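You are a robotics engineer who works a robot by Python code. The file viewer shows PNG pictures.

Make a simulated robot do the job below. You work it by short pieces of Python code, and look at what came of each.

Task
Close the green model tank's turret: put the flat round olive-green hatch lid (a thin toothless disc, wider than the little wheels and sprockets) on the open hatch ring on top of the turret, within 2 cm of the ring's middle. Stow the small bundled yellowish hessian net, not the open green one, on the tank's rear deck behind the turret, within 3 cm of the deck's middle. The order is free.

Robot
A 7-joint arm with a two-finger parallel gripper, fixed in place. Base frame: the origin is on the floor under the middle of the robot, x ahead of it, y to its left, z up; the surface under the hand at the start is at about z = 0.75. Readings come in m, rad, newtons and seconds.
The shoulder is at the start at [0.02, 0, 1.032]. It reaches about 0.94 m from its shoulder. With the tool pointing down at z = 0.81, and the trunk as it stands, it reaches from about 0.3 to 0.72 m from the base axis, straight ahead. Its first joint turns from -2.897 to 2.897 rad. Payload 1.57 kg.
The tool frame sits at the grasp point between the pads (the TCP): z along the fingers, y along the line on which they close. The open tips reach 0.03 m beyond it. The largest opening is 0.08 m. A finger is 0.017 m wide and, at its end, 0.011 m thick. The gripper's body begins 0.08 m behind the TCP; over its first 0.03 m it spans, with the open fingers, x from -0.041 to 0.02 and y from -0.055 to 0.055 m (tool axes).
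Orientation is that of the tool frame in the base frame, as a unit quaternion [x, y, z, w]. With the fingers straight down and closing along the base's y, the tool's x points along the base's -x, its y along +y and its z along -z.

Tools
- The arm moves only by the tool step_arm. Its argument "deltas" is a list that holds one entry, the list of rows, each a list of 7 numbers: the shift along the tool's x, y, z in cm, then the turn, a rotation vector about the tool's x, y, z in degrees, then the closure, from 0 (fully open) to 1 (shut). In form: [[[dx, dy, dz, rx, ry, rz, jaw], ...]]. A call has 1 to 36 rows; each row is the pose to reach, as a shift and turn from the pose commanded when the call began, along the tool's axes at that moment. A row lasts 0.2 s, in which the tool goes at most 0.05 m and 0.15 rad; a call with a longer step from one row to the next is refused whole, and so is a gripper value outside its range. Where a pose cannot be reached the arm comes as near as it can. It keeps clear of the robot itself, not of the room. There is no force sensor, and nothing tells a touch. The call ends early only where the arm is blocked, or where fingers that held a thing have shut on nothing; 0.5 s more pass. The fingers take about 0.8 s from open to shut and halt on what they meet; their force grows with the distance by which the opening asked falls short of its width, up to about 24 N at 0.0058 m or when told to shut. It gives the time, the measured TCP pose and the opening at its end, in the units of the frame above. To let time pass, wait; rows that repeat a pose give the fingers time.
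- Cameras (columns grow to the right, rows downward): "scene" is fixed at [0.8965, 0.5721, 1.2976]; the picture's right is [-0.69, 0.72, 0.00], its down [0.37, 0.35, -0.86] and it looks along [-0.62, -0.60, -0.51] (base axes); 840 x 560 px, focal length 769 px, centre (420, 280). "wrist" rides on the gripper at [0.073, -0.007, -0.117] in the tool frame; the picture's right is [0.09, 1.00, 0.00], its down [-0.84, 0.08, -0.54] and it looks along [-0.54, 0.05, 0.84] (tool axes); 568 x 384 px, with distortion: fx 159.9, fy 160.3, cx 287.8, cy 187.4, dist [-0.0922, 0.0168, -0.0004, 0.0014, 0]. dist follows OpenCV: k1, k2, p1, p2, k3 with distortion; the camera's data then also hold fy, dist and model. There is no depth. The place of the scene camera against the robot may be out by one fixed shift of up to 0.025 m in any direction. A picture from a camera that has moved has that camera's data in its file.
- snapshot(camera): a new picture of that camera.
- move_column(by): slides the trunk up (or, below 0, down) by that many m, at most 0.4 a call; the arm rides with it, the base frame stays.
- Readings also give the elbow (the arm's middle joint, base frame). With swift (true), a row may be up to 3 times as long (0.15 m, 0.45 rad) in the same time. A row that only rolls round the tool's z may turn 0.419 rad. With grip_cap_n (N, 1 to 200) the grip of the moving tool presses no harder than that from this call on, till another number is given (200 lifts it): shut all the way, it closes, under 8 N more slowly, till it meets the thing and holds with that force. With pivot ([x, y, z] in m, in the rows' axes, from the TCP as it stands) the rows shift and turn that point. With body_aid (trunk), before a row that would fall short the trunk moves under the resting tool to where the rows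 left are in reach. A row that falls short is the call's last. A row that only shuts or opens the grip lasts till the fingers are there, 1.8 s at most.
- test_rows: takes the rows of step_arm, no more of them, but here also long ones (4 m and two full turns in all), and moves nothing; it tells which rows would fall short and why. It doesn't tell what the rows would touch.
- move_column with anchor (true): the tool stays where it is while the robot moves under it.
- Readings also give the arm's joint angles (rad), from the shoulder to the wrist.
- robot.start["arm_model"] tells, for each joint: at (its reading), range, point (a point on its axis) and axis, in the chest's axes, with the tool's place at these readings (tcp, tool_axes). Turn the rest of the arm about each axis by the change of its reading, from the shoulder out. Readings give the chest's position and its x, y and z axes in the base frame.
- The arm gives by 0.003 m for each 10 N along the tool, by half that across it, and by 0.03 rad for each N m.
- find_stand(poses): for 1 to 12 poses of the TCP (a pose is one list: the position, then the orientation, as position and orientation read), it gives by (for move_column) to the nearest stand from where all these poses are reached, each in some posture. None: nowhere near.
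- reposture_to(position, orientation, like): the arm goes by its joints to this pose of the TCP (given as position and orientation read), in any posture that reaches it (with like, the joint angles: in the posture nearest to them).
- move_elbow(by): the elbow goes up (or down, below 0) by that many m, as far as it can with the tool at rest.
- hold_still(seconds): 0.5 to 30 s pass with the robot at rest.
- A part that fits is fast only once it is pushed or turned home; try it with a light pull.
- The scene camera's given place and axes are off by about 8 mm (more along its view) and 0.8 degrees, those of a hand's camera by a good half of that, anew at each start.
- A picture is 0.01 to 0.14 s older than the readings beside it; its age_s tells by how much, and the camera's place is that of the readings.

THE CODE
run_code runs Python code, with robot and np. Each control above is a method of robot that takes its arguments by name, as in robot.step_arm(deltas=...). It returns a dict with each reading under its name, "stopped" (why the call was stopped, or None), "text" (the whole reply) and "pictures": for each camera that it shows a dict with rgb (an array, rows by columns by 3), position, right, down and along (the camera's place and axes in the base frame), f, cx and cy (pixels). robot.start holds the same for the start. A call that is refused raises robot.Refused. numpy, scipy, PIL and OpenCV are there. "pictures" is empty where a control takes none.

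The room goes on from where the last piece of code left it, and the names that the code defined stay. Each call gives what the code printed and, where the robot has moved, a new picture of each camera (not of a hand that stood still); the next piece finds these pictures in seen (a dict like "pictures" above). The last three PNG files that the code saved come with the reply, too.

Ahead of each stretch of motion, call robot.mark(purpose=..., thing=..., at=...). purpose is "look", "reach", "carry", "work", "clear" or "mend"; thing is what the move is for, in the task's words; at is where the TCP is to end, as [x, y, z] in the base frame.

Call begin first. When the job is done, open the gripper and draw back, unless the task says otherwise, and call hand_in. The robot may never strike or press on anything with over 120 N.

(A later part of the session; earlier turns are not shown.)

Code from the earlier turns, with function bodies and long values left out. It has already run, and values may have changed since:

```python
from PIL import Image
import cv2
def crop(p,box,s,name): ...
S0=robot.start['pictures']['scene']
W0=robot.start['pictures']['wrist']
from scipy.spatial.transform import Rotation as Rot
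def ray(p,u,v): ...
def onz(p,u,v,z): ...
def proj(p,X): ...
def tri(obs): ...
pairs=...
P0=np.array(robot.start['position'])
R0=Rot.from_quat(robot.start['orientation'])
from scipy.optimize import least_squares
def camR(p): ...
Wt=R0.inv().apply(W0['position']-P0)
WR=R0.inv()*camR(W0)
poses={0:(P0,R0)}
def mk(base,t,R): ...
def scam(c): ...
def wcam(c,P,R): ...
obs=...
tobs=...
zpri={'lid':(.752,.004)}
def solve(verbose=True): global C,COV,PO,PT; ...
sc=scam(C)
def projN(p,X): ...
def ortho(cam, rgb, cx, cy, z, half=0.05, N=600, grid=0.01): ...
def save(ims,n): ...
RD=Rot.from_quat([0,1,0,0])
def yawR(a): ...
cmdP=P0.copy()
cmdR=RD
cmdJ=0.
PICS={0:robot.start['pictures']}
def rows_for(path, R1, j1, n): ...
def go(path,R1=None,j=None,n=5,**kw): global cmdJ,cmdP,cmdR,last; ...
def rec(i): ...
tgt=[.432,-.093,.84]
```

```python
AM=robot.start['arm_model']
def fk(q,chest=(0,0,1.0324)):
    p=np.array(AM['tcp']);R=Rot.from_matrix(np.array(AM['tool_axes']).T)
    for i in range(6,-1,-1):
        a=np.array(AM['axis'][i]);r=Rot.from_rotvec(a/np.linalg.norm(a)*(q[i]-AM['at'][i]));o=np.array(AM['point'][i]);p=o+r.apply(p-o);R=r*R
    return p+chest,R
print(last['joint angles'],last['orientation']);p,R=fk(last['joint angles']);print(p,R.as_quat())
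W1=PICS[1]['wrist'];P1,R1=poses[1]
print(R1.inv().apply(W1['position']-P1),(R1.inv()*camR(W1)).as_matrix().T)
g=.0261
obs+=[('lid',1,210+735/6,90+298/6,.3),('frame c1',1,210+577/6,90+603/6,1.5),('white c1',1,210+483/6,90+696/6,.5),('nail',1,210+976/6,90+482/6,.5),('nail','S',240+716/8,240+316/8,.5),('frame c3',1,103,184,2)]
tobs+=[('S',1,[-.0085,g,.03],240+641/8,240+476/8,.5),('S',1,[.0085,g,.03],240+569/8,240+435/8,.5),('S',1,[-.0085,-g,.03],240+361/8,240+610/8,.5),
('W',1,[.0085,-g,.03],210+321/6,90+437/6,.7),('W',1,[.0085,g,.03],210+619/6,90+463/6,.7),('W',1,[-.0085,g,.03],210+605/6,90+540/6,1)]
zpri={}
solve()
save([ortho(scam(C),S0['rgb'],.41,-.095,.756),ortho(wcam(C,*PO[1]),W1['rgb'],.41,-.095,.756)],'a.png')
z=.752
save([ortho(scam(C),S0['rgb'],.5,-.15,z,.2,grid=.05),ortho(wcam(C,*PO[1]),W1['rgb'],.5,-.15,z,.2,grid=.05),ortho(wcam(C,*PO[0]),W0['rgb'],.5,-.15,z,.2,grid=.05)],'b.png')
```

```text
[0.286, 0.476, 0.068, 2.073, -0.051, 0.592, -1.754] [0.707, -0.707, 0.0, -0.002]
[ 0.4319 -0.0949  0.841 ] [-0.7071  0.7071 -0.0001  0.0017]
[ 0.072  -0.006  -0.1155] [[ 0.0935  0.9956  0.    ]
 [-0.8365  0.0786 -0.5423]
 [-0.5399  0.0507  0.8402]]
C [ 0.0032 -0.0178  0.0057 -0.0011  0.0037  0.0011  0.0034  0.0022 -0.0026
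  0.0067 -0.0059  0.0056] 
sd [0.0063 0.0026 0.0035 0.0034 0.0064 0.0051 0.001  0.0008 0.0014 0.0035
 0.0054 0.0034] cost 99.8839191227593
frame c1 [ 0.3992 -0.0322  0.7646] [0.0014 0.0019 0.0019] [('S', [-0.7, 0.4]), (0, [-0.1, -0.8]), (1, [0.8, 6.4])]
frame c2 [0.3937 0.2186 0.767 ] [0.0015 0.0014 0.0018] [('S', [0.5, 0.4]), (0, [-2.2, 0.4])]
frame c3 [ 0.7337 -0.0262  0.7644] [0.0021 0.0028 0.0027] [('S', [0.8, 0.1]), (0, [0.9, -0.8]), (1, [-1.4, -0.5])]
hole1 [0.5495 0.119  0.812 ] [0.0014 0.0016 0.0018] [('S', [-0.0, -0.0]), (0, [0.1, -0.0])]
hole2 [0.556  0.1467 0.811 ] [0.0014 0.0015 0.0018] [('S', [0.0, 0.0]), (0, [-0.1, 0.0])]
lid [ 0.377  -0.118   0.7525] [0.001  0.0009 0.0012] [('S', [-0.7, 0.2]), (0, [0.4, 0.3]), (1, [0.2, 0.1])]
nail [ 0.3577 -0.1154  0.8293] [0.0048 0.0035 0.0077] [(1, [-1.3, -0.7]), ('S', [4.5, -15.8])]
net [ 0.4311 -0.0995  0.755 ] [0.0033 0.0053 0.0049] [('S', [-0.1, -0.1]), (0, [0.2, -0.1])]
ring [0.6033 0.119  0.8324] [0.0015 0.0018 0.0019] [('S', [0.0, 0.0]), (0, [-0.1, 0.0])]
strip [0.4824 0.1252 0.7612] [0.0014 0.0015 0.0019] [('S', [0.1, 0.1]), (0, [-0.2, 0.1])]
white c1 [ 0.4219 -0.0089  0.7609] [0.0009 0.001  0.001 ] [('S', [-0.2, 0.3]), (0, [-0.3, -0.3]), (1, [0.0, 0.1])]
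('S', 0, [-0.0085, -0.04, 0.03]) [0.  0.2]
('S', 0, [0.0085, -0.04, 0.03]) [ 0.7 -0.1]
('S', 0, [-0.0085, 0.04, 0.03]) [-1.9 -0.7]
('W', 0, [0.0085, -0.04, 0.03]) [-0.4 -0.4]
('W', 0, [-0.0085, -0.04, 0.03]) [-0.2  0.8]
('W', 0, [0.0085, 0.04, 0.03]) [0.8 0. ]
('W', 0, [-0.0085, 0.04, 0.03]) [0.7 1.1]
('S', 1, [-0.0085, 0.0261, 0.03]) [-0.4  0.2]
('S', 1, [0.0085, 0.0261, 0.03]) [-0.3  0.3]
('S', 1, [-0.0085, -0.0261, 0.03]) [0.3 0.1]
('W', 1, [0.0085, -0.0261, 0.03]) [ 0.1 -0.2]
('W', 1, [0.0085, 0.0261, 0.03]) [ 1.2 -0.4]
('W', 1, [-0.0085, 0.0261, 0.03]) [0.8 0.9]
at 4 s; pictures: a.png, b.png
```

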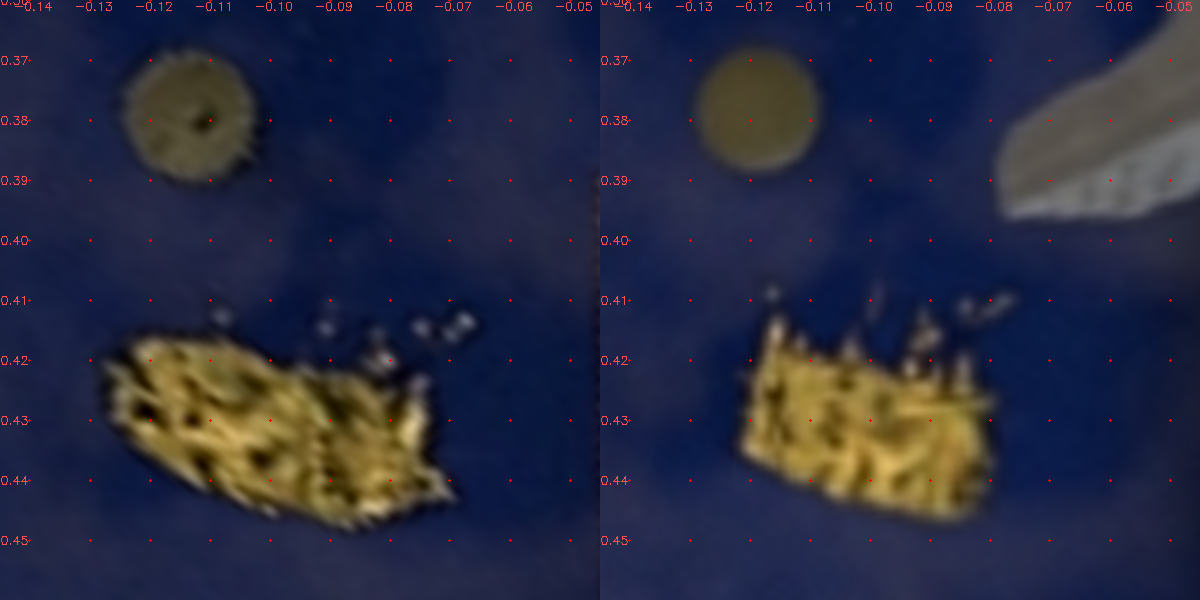

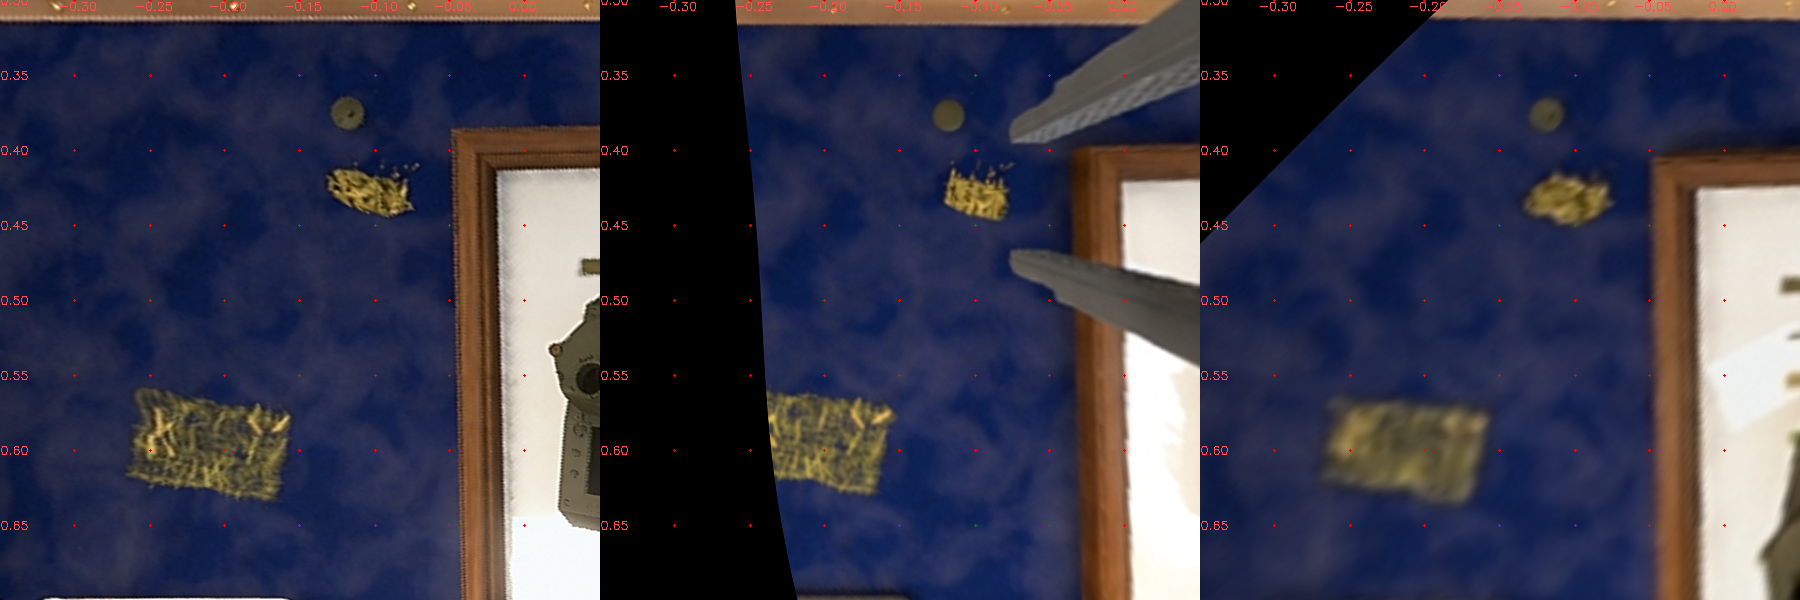

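```python
obs=[o for o in obs if o[0]!='nail' and not(o[0]=='frame c1' and o[1]==1) and o[0]!='frame c2']
Wt=np.array([.073,-.007,-.117])
def bestpose(r,W):
    R=Rot.from_quat(r['orientation']);pf,Rf=fk(r['joint angles'],(0,0,r['chest position'][2]))
    Rm=Rot.concatenate([R,Rf]).mean()
    pc=W['position']-Rm.apply(Wt)
    print('read',np.array(r['position']),'fk',pf,'cam',pc)
    return (np.array(r['position'])+pf+pc)/3,Rm
poses[0]=bestpose(robot.start,W0);poses[1]=bestpose(last,W1)
READ={0:robot.start,1:last}
def rec(i):
    a=robot.snapshot(camera='scene');b=robot.snapshot(camera='wrist')
    PICS[i]={'scene':a['pictures']['scene'],'wrist':b['pictures']['wrist']}
    for c in('scene','wrist'):
        PICS[i][c]['rgb']=np.mean([PICS[i][c]['rgb']]+[robot.snapshot(camera=c)['pictures'][c]['rgb'] for _ in range(2)],0).round().astype(np.uint8)
    poses[i]=bestpose(last,PICS[i]['wrist']);READ[i]=last
solve(False)
def cam(i): return scam(C) if i=='S' else wcam(C,*(PO[i] if i in PO else poses[i]))
def img(i): return S0['rgb'] if i=='S' else PICS[i]['wrist']['rgb']
def feat(im):
    g=im[...,0].astype(np.float32)+im[...,1];return cv2.GaussianBlur(g,(0,0),2)-cv2.GaussianBlur(g,(0,0),14)
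def match(i,x,y,z,half=.022,ref='S'):
    N=int(half*2000);a=feat(ortho(cam(ref),img(ref),x,y,z,half+.008,N+16,0))[8:-8,8:-8];b=feat(ortho(cam(i),img(i),x,y,z,half+.008,N+16,0))
    m=cv2.matchTemplate(b,a,cv2.TM_CCOEFF_NORMED);r,q=np.unravel_index(m.argmax(),m.shape)
    if not(0<r<16 and 0<q<16):return None,0
    sub=lambda a,b,c:.5*(a-c)/(a-2*b+c)
    return np.array([r-8+sub(*m[r-1:r+2,q]),q-8+sub(*m[r,q-1:q+2]),0])*.001,m.max()
MATP=[(.35,-.17),(.35,-.215),(.41,-.17),(.41,-.215),(.47,-.16),(.47,-.21),(.52,-.14),(.52,-.2),(.53,-.085),(.59,-.1),(.65,-.1),(.345,-.075),(.345,.05),(.345,.15),(.345,.25),(.45,.255),(.35,.42)]
def addmat(i):
    for k,(x,y) in enumerate(MATP):
        d,s=match(i,x,y,.751)
        if s>.8:
            n='_m%d'%k;X=np.array([x,y,.751]);print(i,(x,y),d*1000,round(float(s),2))
            if not any(o[0]==n for o in obs):obs.append((n,'S',*proj(cam('S'),X),.5))
            else:
                o=[o for o in obs if o[0]==n and o[1]=='S'][0];X=onz(cam('S'),o[2],o[3],.751)
            obs.append((n,i,*proj(cam(i),X+d),.6))
addmat(1);addmat(0);solve()
for n in PT:
    if n[0]=='_':print(n,PT[n])
save([ortho(cam(1),img(1),.41,-.1,.758),ortho(cam('S'),img('S'),.41,-.1,.758)],'a.png')
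```

```text
read [0.3845 0.3371 0.9734] fk [0.3838 0.3365 0.9734] cam [0.3829 0.3355 0.9733]
read [ 0.4325 -0.0956  0.8396] fk [ 0.4319 -0.0949  0.841 ] cam [ 0.4315 -0.0946  0.8381]
1 (0.35, -0.17) [-0.8648 -0.019   0.    ] 0.99
1 (0.35, -0.215) [-1.5164  0.1801  0.    ] 0.99
1 (0.41, -0.17) [-1.7064 -0.91    0.    ] 0.98
1 (0.41, -0.215) [-1.978   0.0643  0.    ] 1.0
1 (0.47, -0.16) [-2.0009 -1.3283  0.    ] 0.99
1 (0.47, -0.21) [-2.3527 -0.4613  0.    ] 0.99
1 (0.52, -0.14) [-2.3951 -1.6292  0.    ] 0.99
1 (0.52, -0.2) [-3.1484 -1.0004  0.    ] 0.99
1 (0.53, -0.085) [-2.2598 -2.573   0.    ] 0.99
1 (0.59, -0.1) [-2.888  -2.5891  0.    ] 0.99
1 (0.65, -0.1) [-3.2451 -2.8224  0.    ] 0.99
1 (0.345, -0.075) [ 0.6369 -3.8152  0.    ] 0.83
0 (0.35, -0.17) [-1.9913 -0.256   0.    ] 0.98
0 (0.41, -0.17) [-1.8221 -0.3124  0.    ] 0.96
0 (0.41, -0.215) [-2.1776 -0.5472  0.    ] 0.98
0 (0.47, -0.16) [-1.0666 -0.6753  0.    ] 0.97
0 (0.47, -0.21) [-1.1414 -0.6977  0.    ] 0.98
0 (0.52, -0.14) [-1.2857 -0.4884  0.    ] 0.98
0 (0.52, -0.2) [-1.05   -0.4326  0.    ] 0.98
0 (0.53, -0.085) [-0.9986 -0.3801  0.    ] 0.98
0 (0.59, -0.1) [-1.1443 -0.5215  0.    ] 0.98
0 (0.65, -0.1) [-0.9361 -0.8235  0.    ] 0.97
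0 (0.345, -0.075) [-1.397   0.3155  0.    ] 0.99
0 (0.345, 0.05) [-0.736   0.6266  0.    ] 0.99
0 (0.345, 0.15) [-0.3477  0.7398  0.    ] 0.99
0 (0.345, 0.25) [0.3236 0.7033 0.    ] 0.99
C [-0.0006 -0.0189  0.0024 -0.0007  0.0058  0.0041  0.0056 -0.0008 -0.0066
 -0.0002  0.0009  0.0016] 
sd [0.004  0.0021 0.0024 0.0026 0.0043 0.0035 0.0009 0.0006 0.0008 0.0024
 0.0039 0.0026] cost 10.133116160566786
frame c1 [ 0.3984 -0.0306  0.7658] [0.0012 0.0017 0.0017] [('S', [-0.0, -0.1]), (0, [0.1, -0.0])]
frame c3 [ 0.7319 -0.0249  0.7644] [0.0019 0.0027 0.0026] [('S', [0.0, -0.1]), (0, [0.3, -0.3]), (1, [-0.1, -0.0])]
hole1 [0.5478 0.1193 0.8117] [0.0012 0.0014 0.0016] [('S', [-0.0, -0.0]), (0, [0.1, -0.0])]
hole2 [0.5543 0.147  0.8109] [0.0012 0.0014 0.0016] [('S', [0.1, 0.1]), (0, [-0.2, 0.1])]
lid [ 0.3746 -0.1184  0.7514] [0.0008 0.0008 0.0011] [('S', [-0.1, -0.1]), (0, [0.1, 0.0]), (1, [0.0, 0.0])]
net [ 0.4296 -0.0999  0.7538] [0.0032 0.0052 0.0048] [('S', [-0.0, -0.0]), (0, [0.0, -0.0])]
ring [0.6016 0.1197 0.8321] [0.0012 0.0016 0.0017] [('S', [0.0, 0.0]), (0, [-0.1, 0.1])]
strip [0.4806 0.1249 0.7608] [0.0012 0.0014 0.0017] [('S', [0.1, 0.1]), (0, [-0.4, 0.2])]
white c1 [ 0.4205 -0.0085  0.7611] [0.0008 0.0009 0.001 ] [('S', [0.3, 0.1]), (0, [-0.3, 0.1]), (1, [-0.1, -0.1])]
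('S', 0, [-0.0085, -0.04, 0.03]) [0.2 0.2]
('S', 0, [0.0085, -0.04, 0.03]) [ 1.  -0.1]
('S', 0, [-0.0085, 0.04, 0.03]) [-1.2 -0.4]
('W', 0, [0.0085, -0.04, 0.03]) [ 0.3 -0.3]
('W', 0, [-0.0085, -0.04, 0.03]) [0.4 0.6]
('W', 0, [0.0085, 0.04, 0.03]) [-0.4 -0.1]
('W', 0, [-0.0085, 0.04, 0.03]) [-0.4  0.8]
('S', 1, [-0.0085, 0.0261, 0.03]) [-0.3 -0. ]
('S', 1, [0.0085, 0.0261, 0.03]) [-0.2  0.1]
('S', 1, [-0.0085, -0.0261, 0.03]) [ 0.2 -0.2]
('W', 1, [0.0085, -0.0261, 0.03]) [ 0.5 -0.1]
('W', 1, [0.0085, 0.0261, 0.03]) [ 0.3 -0.5]
('W', 1, [-0.0085, 0.0261, 0.03]) [-0.   0.5]
_m0 [ 0.3478 -0.1711  0.7498]
_m1 [ 0.3473 -0.2166  0.7494]
_m10 [ 0.6497 -0.1023  0.749 ]
_m11 [ 0.3428 -0.0771  0.7486]
_m12 [0.3437 0.0495 0.7499]
_m13 [0.344 0.15  0.75 ]
_m14 [0.3446 0.2506 0.7504]
_m2 [ 0.408  -0.1718  0.7493]
_m3 [ 0.4078 -0.2166  0.7494]
_m4 [ 0.4686 -0.1619  0.7493]
_m5 [ 0.4684 -0.2118  0.7493]
_m6 [ 0.5189 -0.1418  0.7493]
_m7 [ 0.5185 -0.2022  0.7489]
_m8 [ 0.5291 -0.0869  0.7492]
_m9 [ 0.5894 -0.1021  0.7491]
at 4 s; pictures: a.png
```

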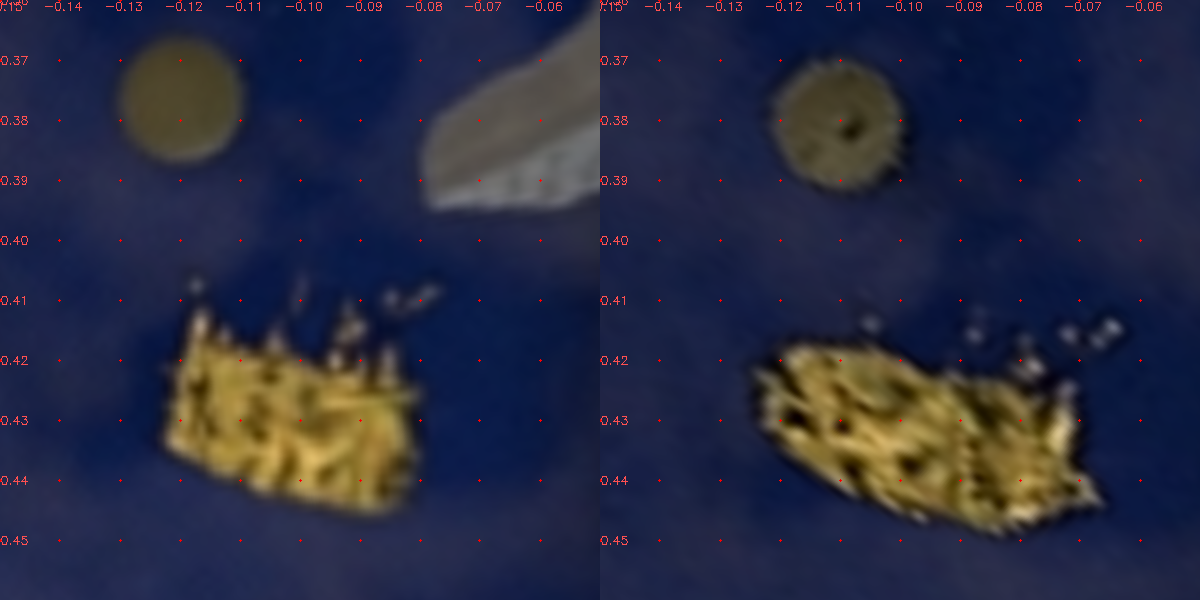

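```python
cmdP=np.array([.4317,-.0946,.8398])
robot.mark(purpose='reach',thing='bundled yellowish hessian net',at=[.4295,-.101,.782])
go([[.4295,-.101,.815],[.4295,-.101,.782]],yawR(77),n=6);rec(2)
go([cmdP],j=1,n=1,grip_cap_n=8);rec(3)
for i,n in((2,'a'),(3,'b')):
    a=np.array(Image.fromarray(PICS[i]['wrist']['rgb']).crop((240,120,370,220)).resize((910,700),Image.BICUBIC))
    b=np.array(Image.fromarray(PICS[i]['scene']['rgb']).crop((265,300,345,370)).resize((800,700),Image.BICUBIC));save([a,b],n+'.png')
```

```text
cmd [ 0.4295 -0.101   0.782 ] stopped None
clock: 5.8
position: [0.4292, -0.1015, 0.7814]
orientation: [-0.623, 0.782, -0.001, 0.001]
finger_gap: 0.0522
joint angles: [0.246, 0.609, 0.005, 2.08, -0.009, 0.449, -1.578]
elbow: [0.2484, -0.0561, 1.307]
joints allow a turn about the tool's z of: [5.585, -2.443]
trunk travel left (down, up): [-0.047, 0.068]
chest position: [-0.0007, 0.0005, 1.0324]
chest axes: [[1.0, 0.0, 0.0001], [0.0, 1.0, -0.0001], [-0.0001, 0.0001, 1.0]]
read [ 0.4292 -0.1015  0.7814] fk [ 0.4293 -0.1011  0.783 ] cam [ 0.4278 -0.1007  0.7814]
cmd [ 0.4295 -0.101   0.782 ] stopped None
clock: 9.1
position: [0.4292, -0.1018, 0.7814]
orientation: [-0.623, 0.782, -0.001, 0.0]
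finger_gap: 0.0027
joint angles: [0.248, 0.609, 0.007, 2.079, -0.009, 0.45, -1.58]
elbow: [0.2498, -0.0563, 1.3083]
joints allow a turn about the tool's z of: [5.585, -2.443]
trunk travel left (down, up): [-0.047, 0.068]
chest position: [-0.0007, 0.0005, 1.0324]
chest axes: [[1.0, 0.0, 0.0], [0.0, 1.0, 0.0], [0.0, 0.0, 1.0]]
read [ 0.4292 -0.1018  0.7814] fk [ 0.4297 -0.101   0.7832] cam [ 0.4284 -0.1023  0.7814]
at 9 s; pictures: scene, wrist, a.png, b.png
```

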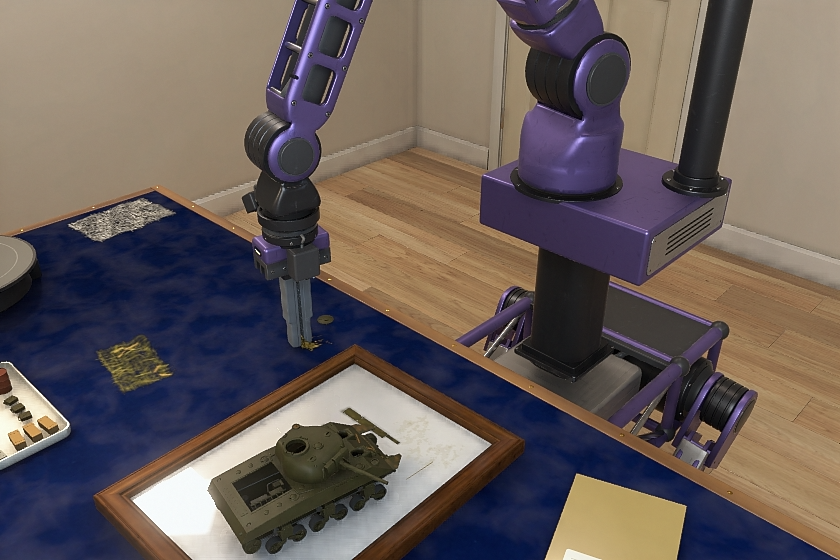

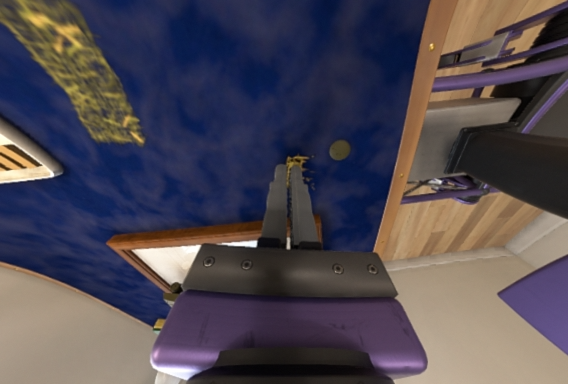

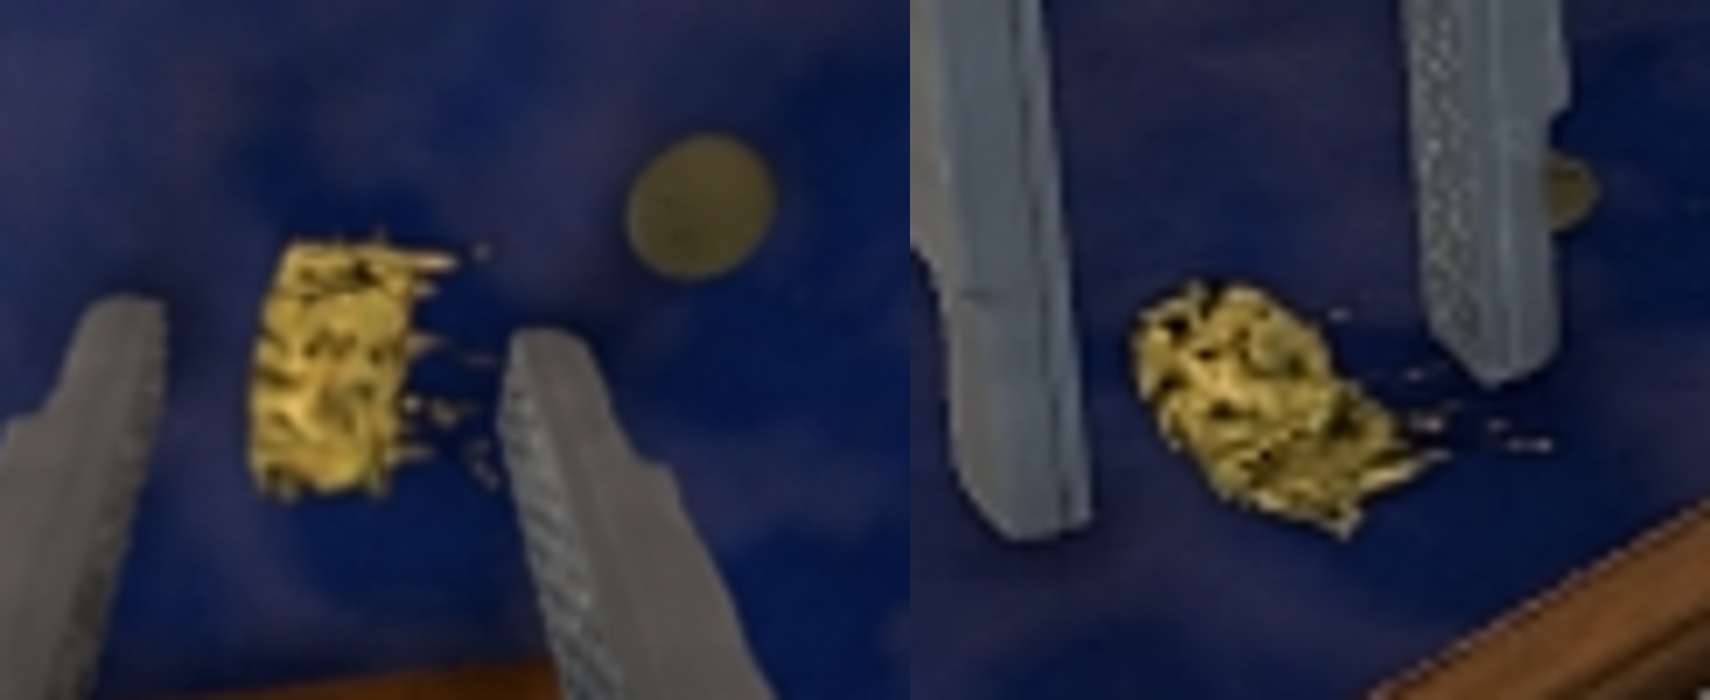

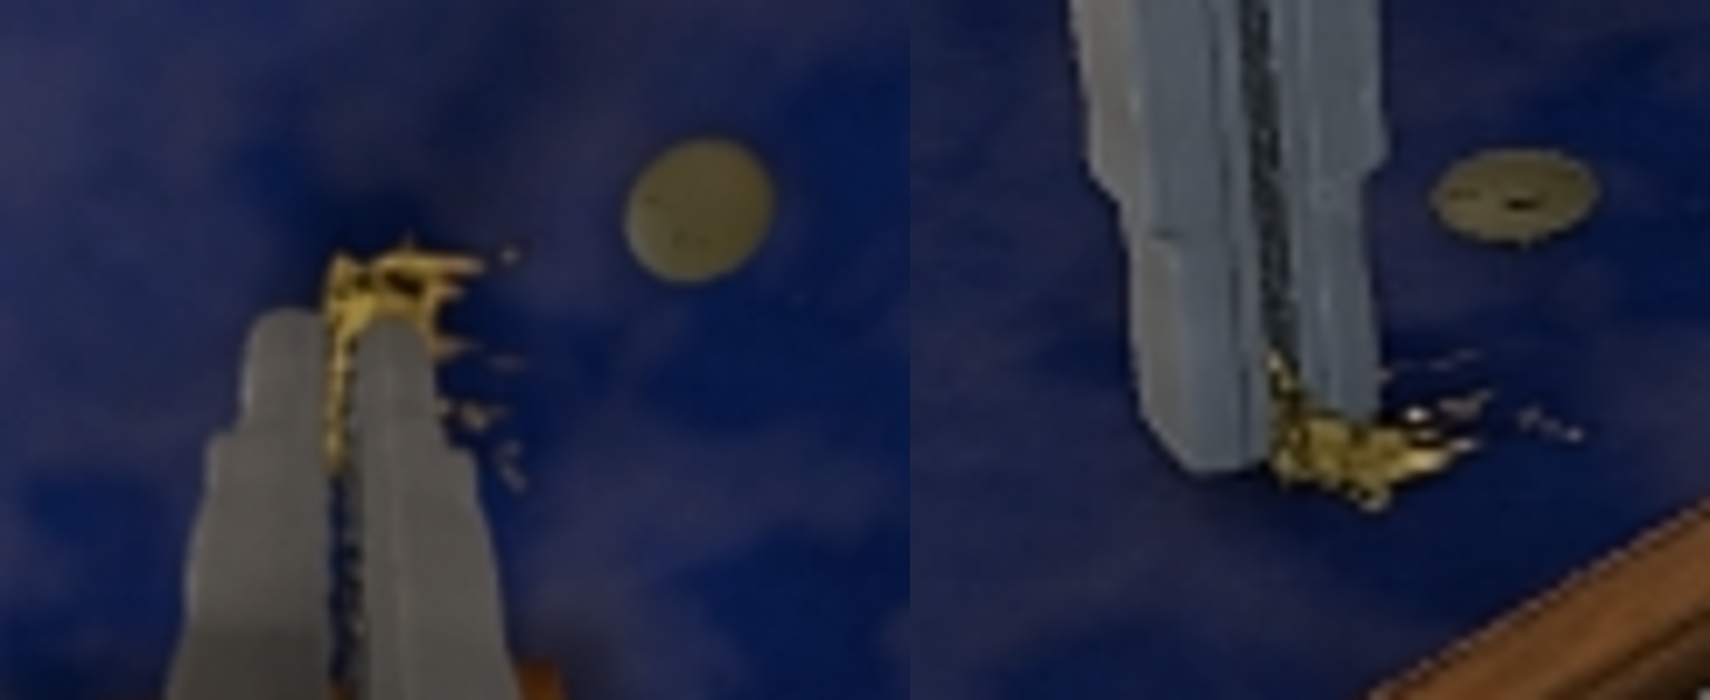

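```python
robot.mark(purpose='carry',thing='bundled yellowish hessian net',at=[.663,.108,.836])
path=[[.4295,-.101,.93],[.60,.03,.93],[.663,.106,.875]]
t=robot.test_rows(deltas=[rows_for(path,yawR(85),1,18)])['text'];print(t)
if 'every row' in t:
    go(path,yawR(85),n=18);rec(4)
    crop(PICS[4]['wrist'],(230,110,430,240),7,'a.png')
    crop(PICS[4]['scene'],(190,390,400,560),6,'b.png')
```

```text
every row is in reach
cmd [0.663 0.106 0.875] stopped None
clock: 13.0
position: [0.6618, 0.1074, 0.8753]
orientation: [-0.673, 0.739, 0.0, 0.001]
finger_gap: 0.0029
joint angles: [-0.134, 0.962, 0.063, 1.025, -0.054, 1.157, -1.288]
elbow: [0.3311, 0.0417, 1.2086]
joints allow a turn about the tool's z of: [4.712, -1.92]
trunk travel left (down, up): [-0.047, 0.068]
chest position: [-0.0007, -0.0009, 1.0312]
chest axes: [[1.0, 0.0, -0.0001], [0.0, 1.0, 0.0], [0.0001, 0.0, 1.0]]
read [0.6618 0.1074 0.8753] fk [0.6614 0.1071 0.8744] cam [0.6617 0.1064 0.8732]
at 13 s; pictures: scene, wrist, a.png, b.png
```

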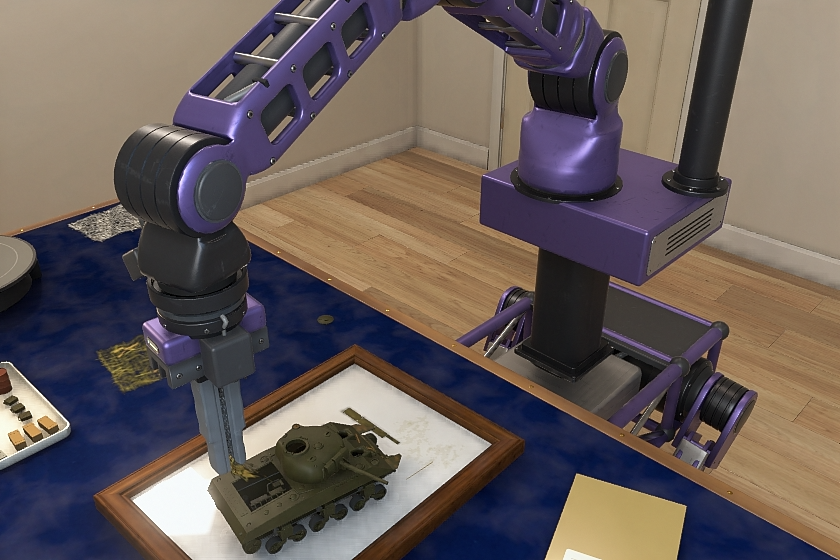

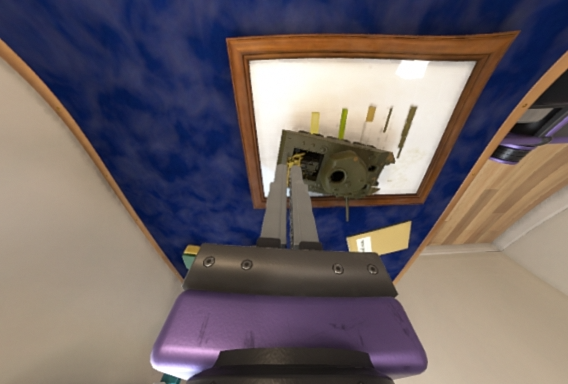

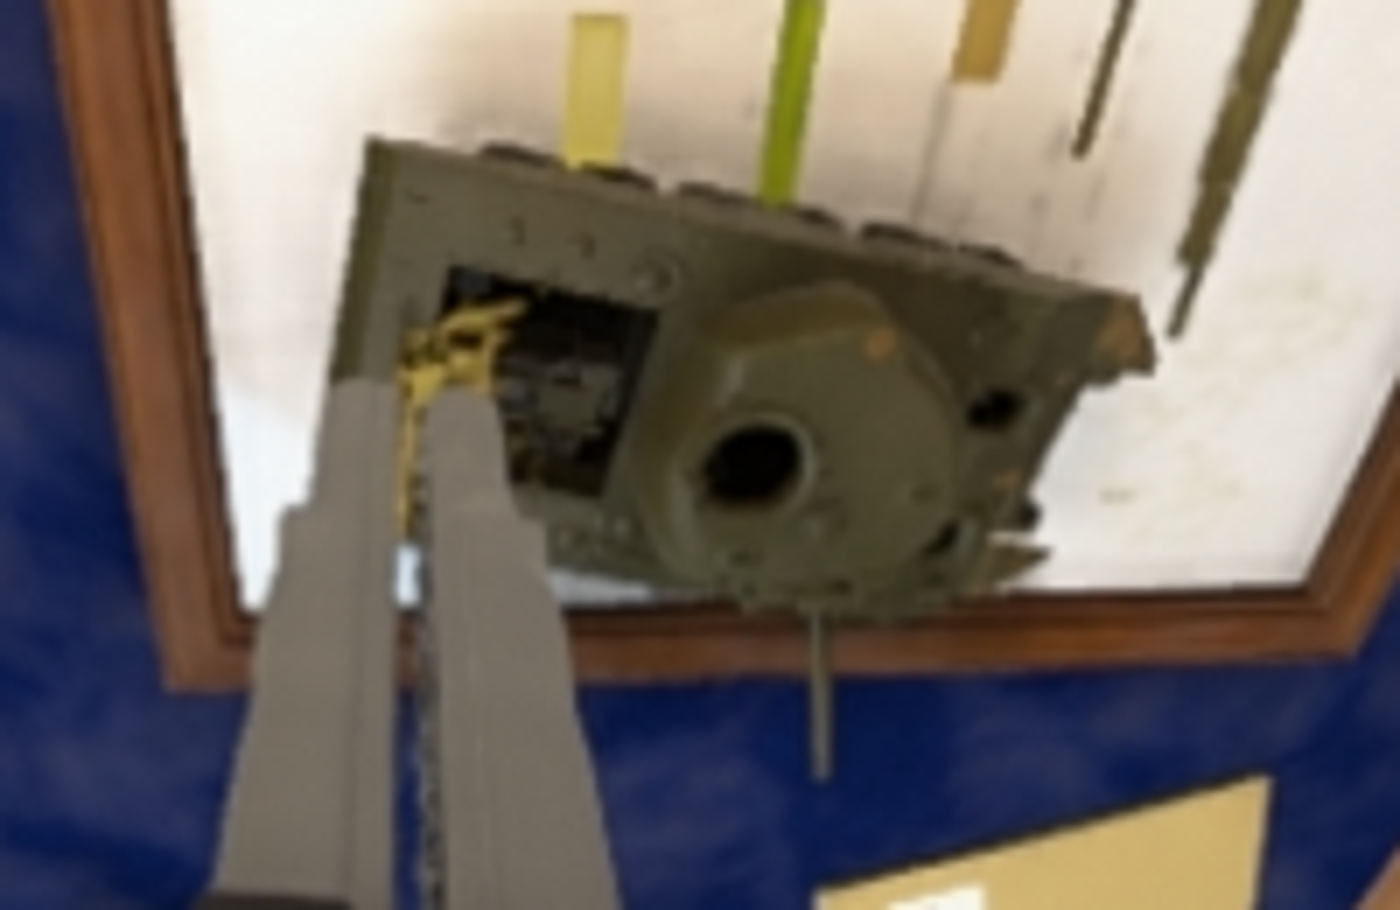

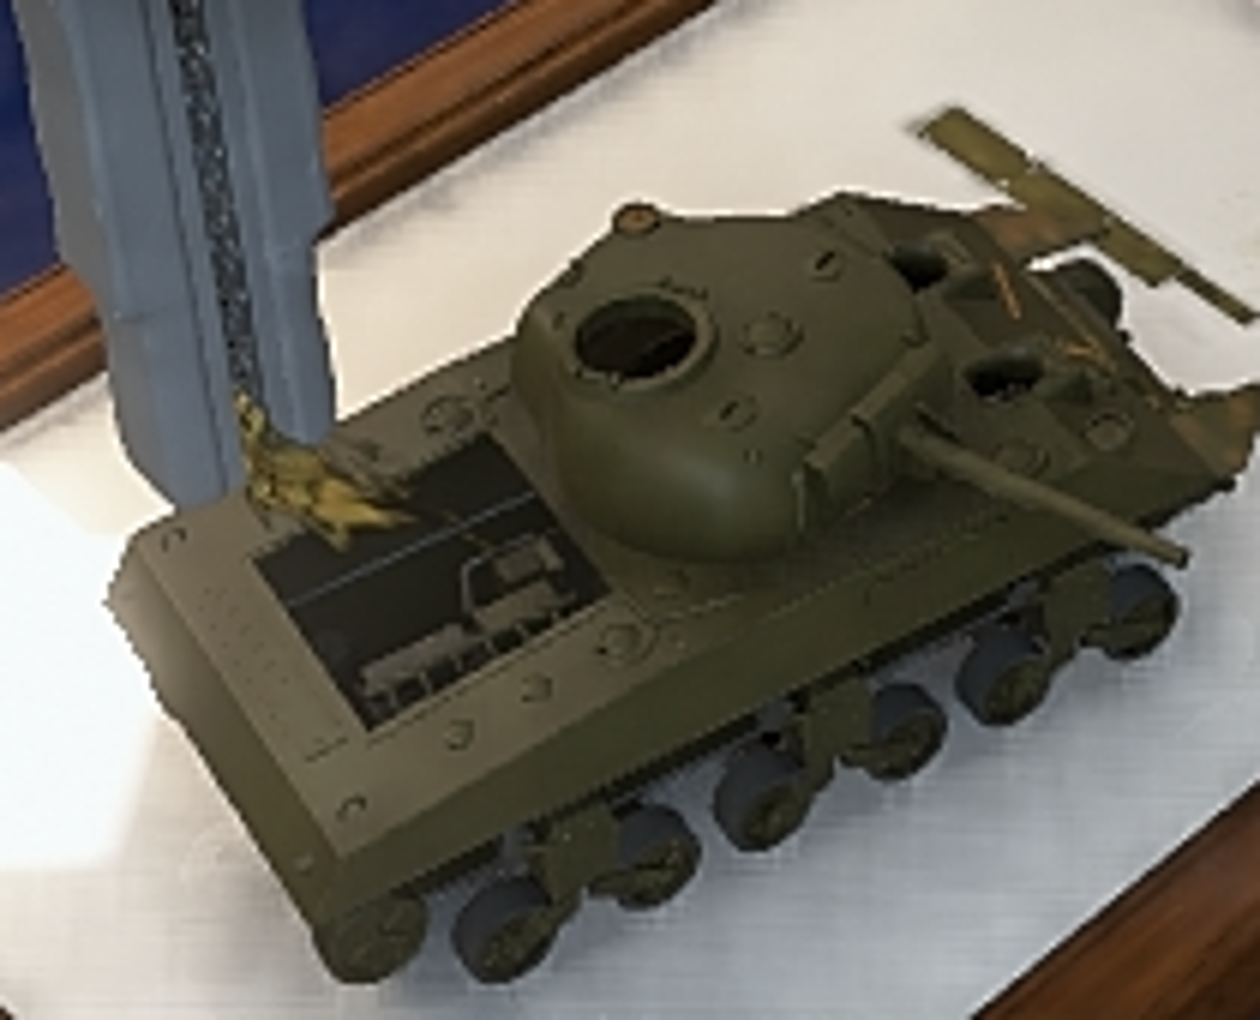

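```python
w4=lambda u,v:(230+u/7,110+v/7); s5=lambda u,v:(190+u/5,390+v/5); s6=lambda u,v:(190+u/6,390+v/6)
new={'h1':(s6(248,557),w4(450,265)),'h2':(s6(486,431),w4(661,310)),'h3':(s6(613,593),w4(603,497)),'ant':(s6(635,218),w4(879,342)),'gun':(s6(1183,557),w4(822,780)),'cap1':(s6(447,414),w4(655,275)),'cap2':(s6(622,640),w4(615,530)),'d1':(s6(138,538),w4(393,168))}
for k,(a,b) in new.items():
    sg=1.5 if k=='d1' else .5
    obs+=[(k,'S',*a,sg),(k,4,*b,sg)]
obs+=[('ring',4,*w4(754,464),.5),('strip',4,*w4(1175,337),.5),('hole1',4,*w4(993,408),1),('frame c3',4,226,38,1.5),('frame c1',4,520,31,1.5)]
obs+=[('lid',2,240+702/7,120+206/7,.3)]
tobs+=[('S',2,[-.0085,g,.03],265+(1492-910)/10,300+388/10,.5),('S',2,[.0085,g,.03],265+(1428-910)/10,300+330/10,.5),('S',2,[-.0085,-g,.03],265+(1094-910)/10,300+521/10,.5),
('W',2,[.0085,-g,.03],240+167/7,120+301/7,.7),('W',2,[.0085,g,.03],240+513/7,120+329/7,.7)]
MATP0=list(MATP)
MATP+=[(.72,-.07),(.78,-.06),(.78,0.02),(.78,.1),(.78,.17),(.62,.27)]
addmat(2);addmat(4);solve()
print([round(PT[n][2],4) for n in PT if n[0]=='_'])
A=np.array([PT[k] for k in('h1','h2','h3')]);pl=np.linalg.solve(np.c_[A[:,:2],np.ones(3)],A[:,2]);print(pl)
dz=lambda X,Y:pl[0]*X+pl[1]*Y+pl[2]
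save([ortho(cam('S'),img('S'),.64,.11,dz,.06,720),ortho(cam(4),img(4),.64,.11,dz,.06,720)],'a.png')
r=PT['ring']
save([ortho(cam('S'),img('S'),*r,.025,720),ortho(cam(4),img(4),*r,.025,720)],'b.png')
```

```text
2 (0.35, -0.17) [-1.3574 -2.3044  0.    ] 0.99
2 (0.41, -0.17) [-1.983  -2.3248  0.    ] 0.97
2 (0.47, -0.16) [-2.903  -2.6369  0.    ] 0.99
2 (0.47, -0.21) [-2.5898 -1.8471  0.    ] 0.99
2 (0.52, -0.14) [-3.5554 -2.7091  0.    ] 0.99
2 (0.52, -0.2) [-3.9536 -2.486   0.    ] 0.98
2 (0.53, -0.085) [-3.5822 -3.8237  0.    ] 0.91
2 (0.59, -0.1) [-4.8993 -3.5231  0.    ] 0.98
2 (0.65, -0.1) [-5.875 -3.815  0.   ] 0.99
2 (0.345, -0.075) [-1.468  -3.4801  0.    ] 0.94
2 (0.72, -0.07) [-6.9148 -4.6275  0.    ] 0.97
4 (0.345, 0.05) [ 0.6979 -0.745   0.    ] 0.99
4 (0.345, 0.15) [ 1.1795 -1.3037  0.    ] 0.99
4 (0.345, 0.25) [ 1.4583 -1.932   0.    ] 0.99
4 (0.45, 0.255) [-0.997   0.8234  0.    ] 0.86
C [-0.0006 -0.0185  0.0012 -0.002   0.0069  0.0045  0.006  -0.0008 -0.0072
 -0.0005  0.0011  0.0018] 
sd [0.0019 0.0016 0.0019 0.0019 0.0026 0.0021 0.0006 0.0004 0.0005 0.0018
 0.0029 0.0019] cost 36.48826958433875
ant [0.5845 0.0975 0.831 ] [0.0007 0.0007 0.0009] [('S', [-0.2, 0.2]), (4, [0.3, 0.1])]
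cap1 [0.6184 0.0932 0.8115] [0.0006 0.0007 0.001 ] [('S', [0.0, -0.0]), (4, [-0.1, -0.0])]
cap2 [0.6264 0.1464 0.809 ] [0.0009 0.0008 0.001 ] [('S', [0.6, -0.4]), (4, [-4.7, -0.4])]
d1 [0.6628 0.0766 0.8059] [0.0013 0.0015 0.0022] [('S', [-0.5, 0.2]), (4, [0.7, 0.3])]
frame c1 [ 0.3976 -0.0318  0.7656] [0.0011 0.0012 0.0014] [('S', [-0.2, -0.2]), (0, [-0.2, -0.3]), (4, [-0.4, 0.6])]
frame c3 [ 0.732  -0.0255  0.7645] [0.0013 0.0015 0.0022] [('S', [-0.8, -0.2]), (0, [0.3, -0.2]), (1, [-0.3, -0.2]), (4, [0.6, 0.3])]
gun [0.5703 0.2029 0.8238] [0.0008 0.0007 0.0009] [('S', [-0.1, 0.1]), (4, [0.1, 0.1])]
h1 [0.6539 0.0929 0.8073] [0.0006 0.0007 0.001 ] [('S', [0.1, -0.0]), (4, [-0.1, -0.0])]
h2 [0.6163 0.0999 0.811 ] [0.0006 0.0007 0.001 ] [('S', [-0.0, 0.0]), (4, [0.1, 0.0])]
h3 [0.6229 0.1389 0.8099] [0.0007 0.0007 0.0009] [('S', [-0.1, 0.0]), (4, [0.1, 0.0])]
hole1 [0.548  0.1192 0.8115] [0.0009 0.0009 0.0011] [('S', [-0.4, 0.3]), (0, [0.2, -0.0]), (4, [1.8, 0.4])]
hole2 [0.5541 0.147  0.8109] [0.001  0.0013 0.0015] [('S', [0.0, 0.0]), (0, [-0.1, 0.0])]
lid [ 0.3739 -0.1189  0.7515] [0.0006 0.0006 0.0009] [('S', [0.1, -0.0]), (0, [0.1, -0.1]), (1, [0.1, -0.1]), (2, [-0.1, 0.1])]
net [ 0.4292 -0.1003  0.754 ] [0.0032 0.0051 0.0048] [('S', [-0.0, -0.0]), (0, [0.0, -0.0])]
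ring [0.6017 0.1196 0.8319] [0.0007 0.0007 0.0009] [('S', [-0.4, 0.3]), (0, [0.1, 0.0]), (4, [0.3, 0.1])]
strip [0.4802 0.1246 0.7607] [0.0009 0.0007 0.0011] [('S', [0.1, 0.2]), (0, [-0.4, 0.1]), (4, [0.0, 0.0])]
white c1 [ 0.4201 -0.0087  0.7613] [0.0007 0.0008 0.0009] [('S', [0.3, 0.0]), (0, [-0.3, 0.1]), (1, [-0.2, -0.1])]
('S', 0, [-0.0085, -0.04, 0.03]) [0.2 0.1]
('S', 0, [0.0085, -0.04, 0.03]) [ 1.  -0.1]
('S', 0, [-0.0085, 0.04, 0.03]) [-1.1 -0.5]
('W', 0, [0.0085, -0.04, 0.03]) [ 0.4 -0.2]
('W', 0, [-0.0085, -0.04, 0.03]) [0.5 0.6]
('W', 0, [0.0085, 0.04, 0.03]) [-0.6  0. ]
('W', 0, [-0.0085, 0.04, 0.03]) [-0.5  0.8]
('S', 1, [-0.0085, 0.0261, 0.03]) [-0.2  0.1]
('S', 1, [0.0085, 0.0261, 0.03]) [-0.1  0.2]
('S', 1, [-0.0085, -0.0261, 0.03]) [ 0.3 -0. ]
('W', 1, [0.0085, -0.0261, 0.03]) [ 0.6 -0. ]
('W', 1, [0.0085, 0.0261, 0.03]) [ 0.2 -0.4]
('W', 1, [-0.0085, 0.0261, 0.03]) [-0.1  0.6]
('S', 2, [-0.0085, 0.0261, 0.03]) [-0.8  0.1]
('S', 2, [0.0085, 0.0261, 0.03]) [-0.5 -0.5]
('S', 2, [-0.0085, -0.0261, 0.03]) [ 0.6 -0.2]
('W', 2, [0.0085, -0.0261, 0.03]) [ 0.2 -0.2]
('W', 2, [0.0085, 0.0261, 0.03]) [ 0.1 -0.2]
[np.float64(0.7499), np.float64(0.7497), np.float64(0.7489), np.float64(0.7492), np.float64(0.7503), np.float64(0.7502), np.float64(0.7503), np.float64(0.7516), np.float64(0.7486), np.float64(0.7496), np.float64(0.7496), np.float64(0.7494), np.float64(0.7496), np.float64(0.7493), np.float64(0.7489), np.float64(0.7492), np.float64(0.749)]
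[-0.0993 -0.01    0.8731]
at 13 s; pictures: a.png, b.png
```

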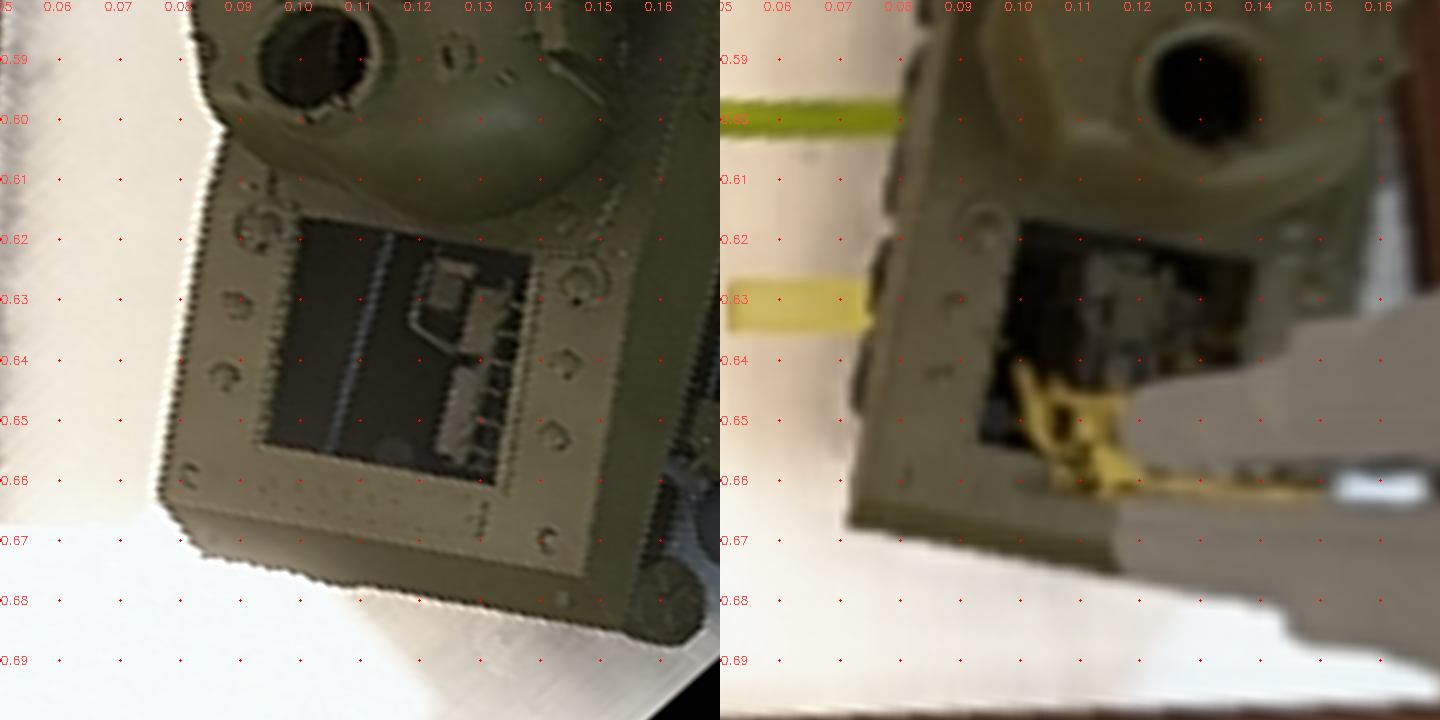

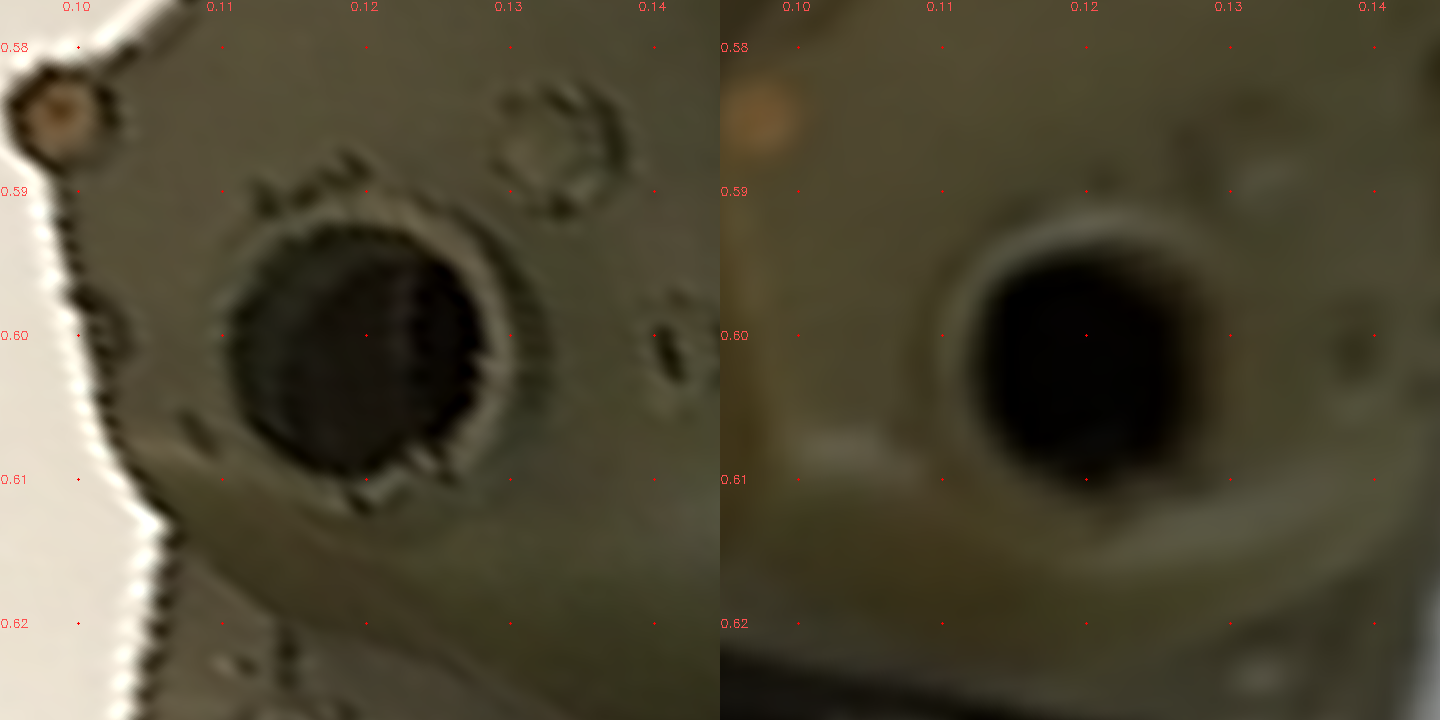

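```python
obs=[o for o in obs if o[0]!='cap2']
def ony(p,u,v,y):
    o,d=ray(p,u,v);return o+d*(y-o[1])/d[1]
print(PO[4][0])
for uv in[(340,550),(415,520),(490,545),(255,500)]:print(ony(cam('S'),*s6(*uv),PO[4][0][1]+.02))
mid=np.array([.644,.1155,.808]);ax=np.array([np.cos(np.radians(-10)),np.sin(np.radians(-10)),0]);ay=np.array([-ax[1],ax[0],0])
T=mid+ax*.022+ay*.007;T[2]=.8415;print(T)
robot.mark(purpose='carry',thing='bundled yellowish hessian net',at=T.round(4).tolist())
off=np.array([.001,0,.0005])
go([T+off+[0,0,.022],T+off],yawR(80),n=6);rec(5)
def look(i,wb,sb,n='a.png'):
    a=Image.fromarray(PICS[i]['wrist']['rgb']).crop(wb);b=Image.fromarray(PICS[i]['scene']['rgb']).crop(sb)
    save([np.array(q.resize((int(q.width*750/q.height),750),Image.BICUBIC)) for q in(a,b)],n)
look(5,(255,120,365,215),(205,450,305,545))
```

```text
[0.6615 0.107  0.8744]
[0.6581 0.127  0.8352]
[0.646  0.127  0.8322]
[0.6346 0.127  0.8194]
[0.6696 0.127  0.8525]
[0.6669 0.1186 0.8415]
cmd [0.6679 0.1186 0.842 ] stopped None
clock: 14.5
position: [0.6679, 0.1177, 0.8412]
orientation: [-0.644, 0.765, 0.002, 0.0]
finger_gap: 0.0029
joint angles: [-0.159, 1.035, 0.049, 0.979, -0.044, 1.129, -1.197]
elbow: [0.344, 0.0571, 1.1853]
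joints allow a turn about the tool's z of: [4.538, -2.094]
trunk travel left (down, up): [-0.047, 0.068]
chest position: [-0.0008, -0.0009, 1.0312]
chest axes: [[1.0, 0.0, 0.0], [0.0, 1.0, 0.0], [0.0, 0.0, 1.0]]
read [0.6679 0.1177 0.8412] fk [0.6684 0.1198 0.8417] cam [0.6678 0.1181 0.8406]
at 15 s; pictures: scene, wrist, a.png
```

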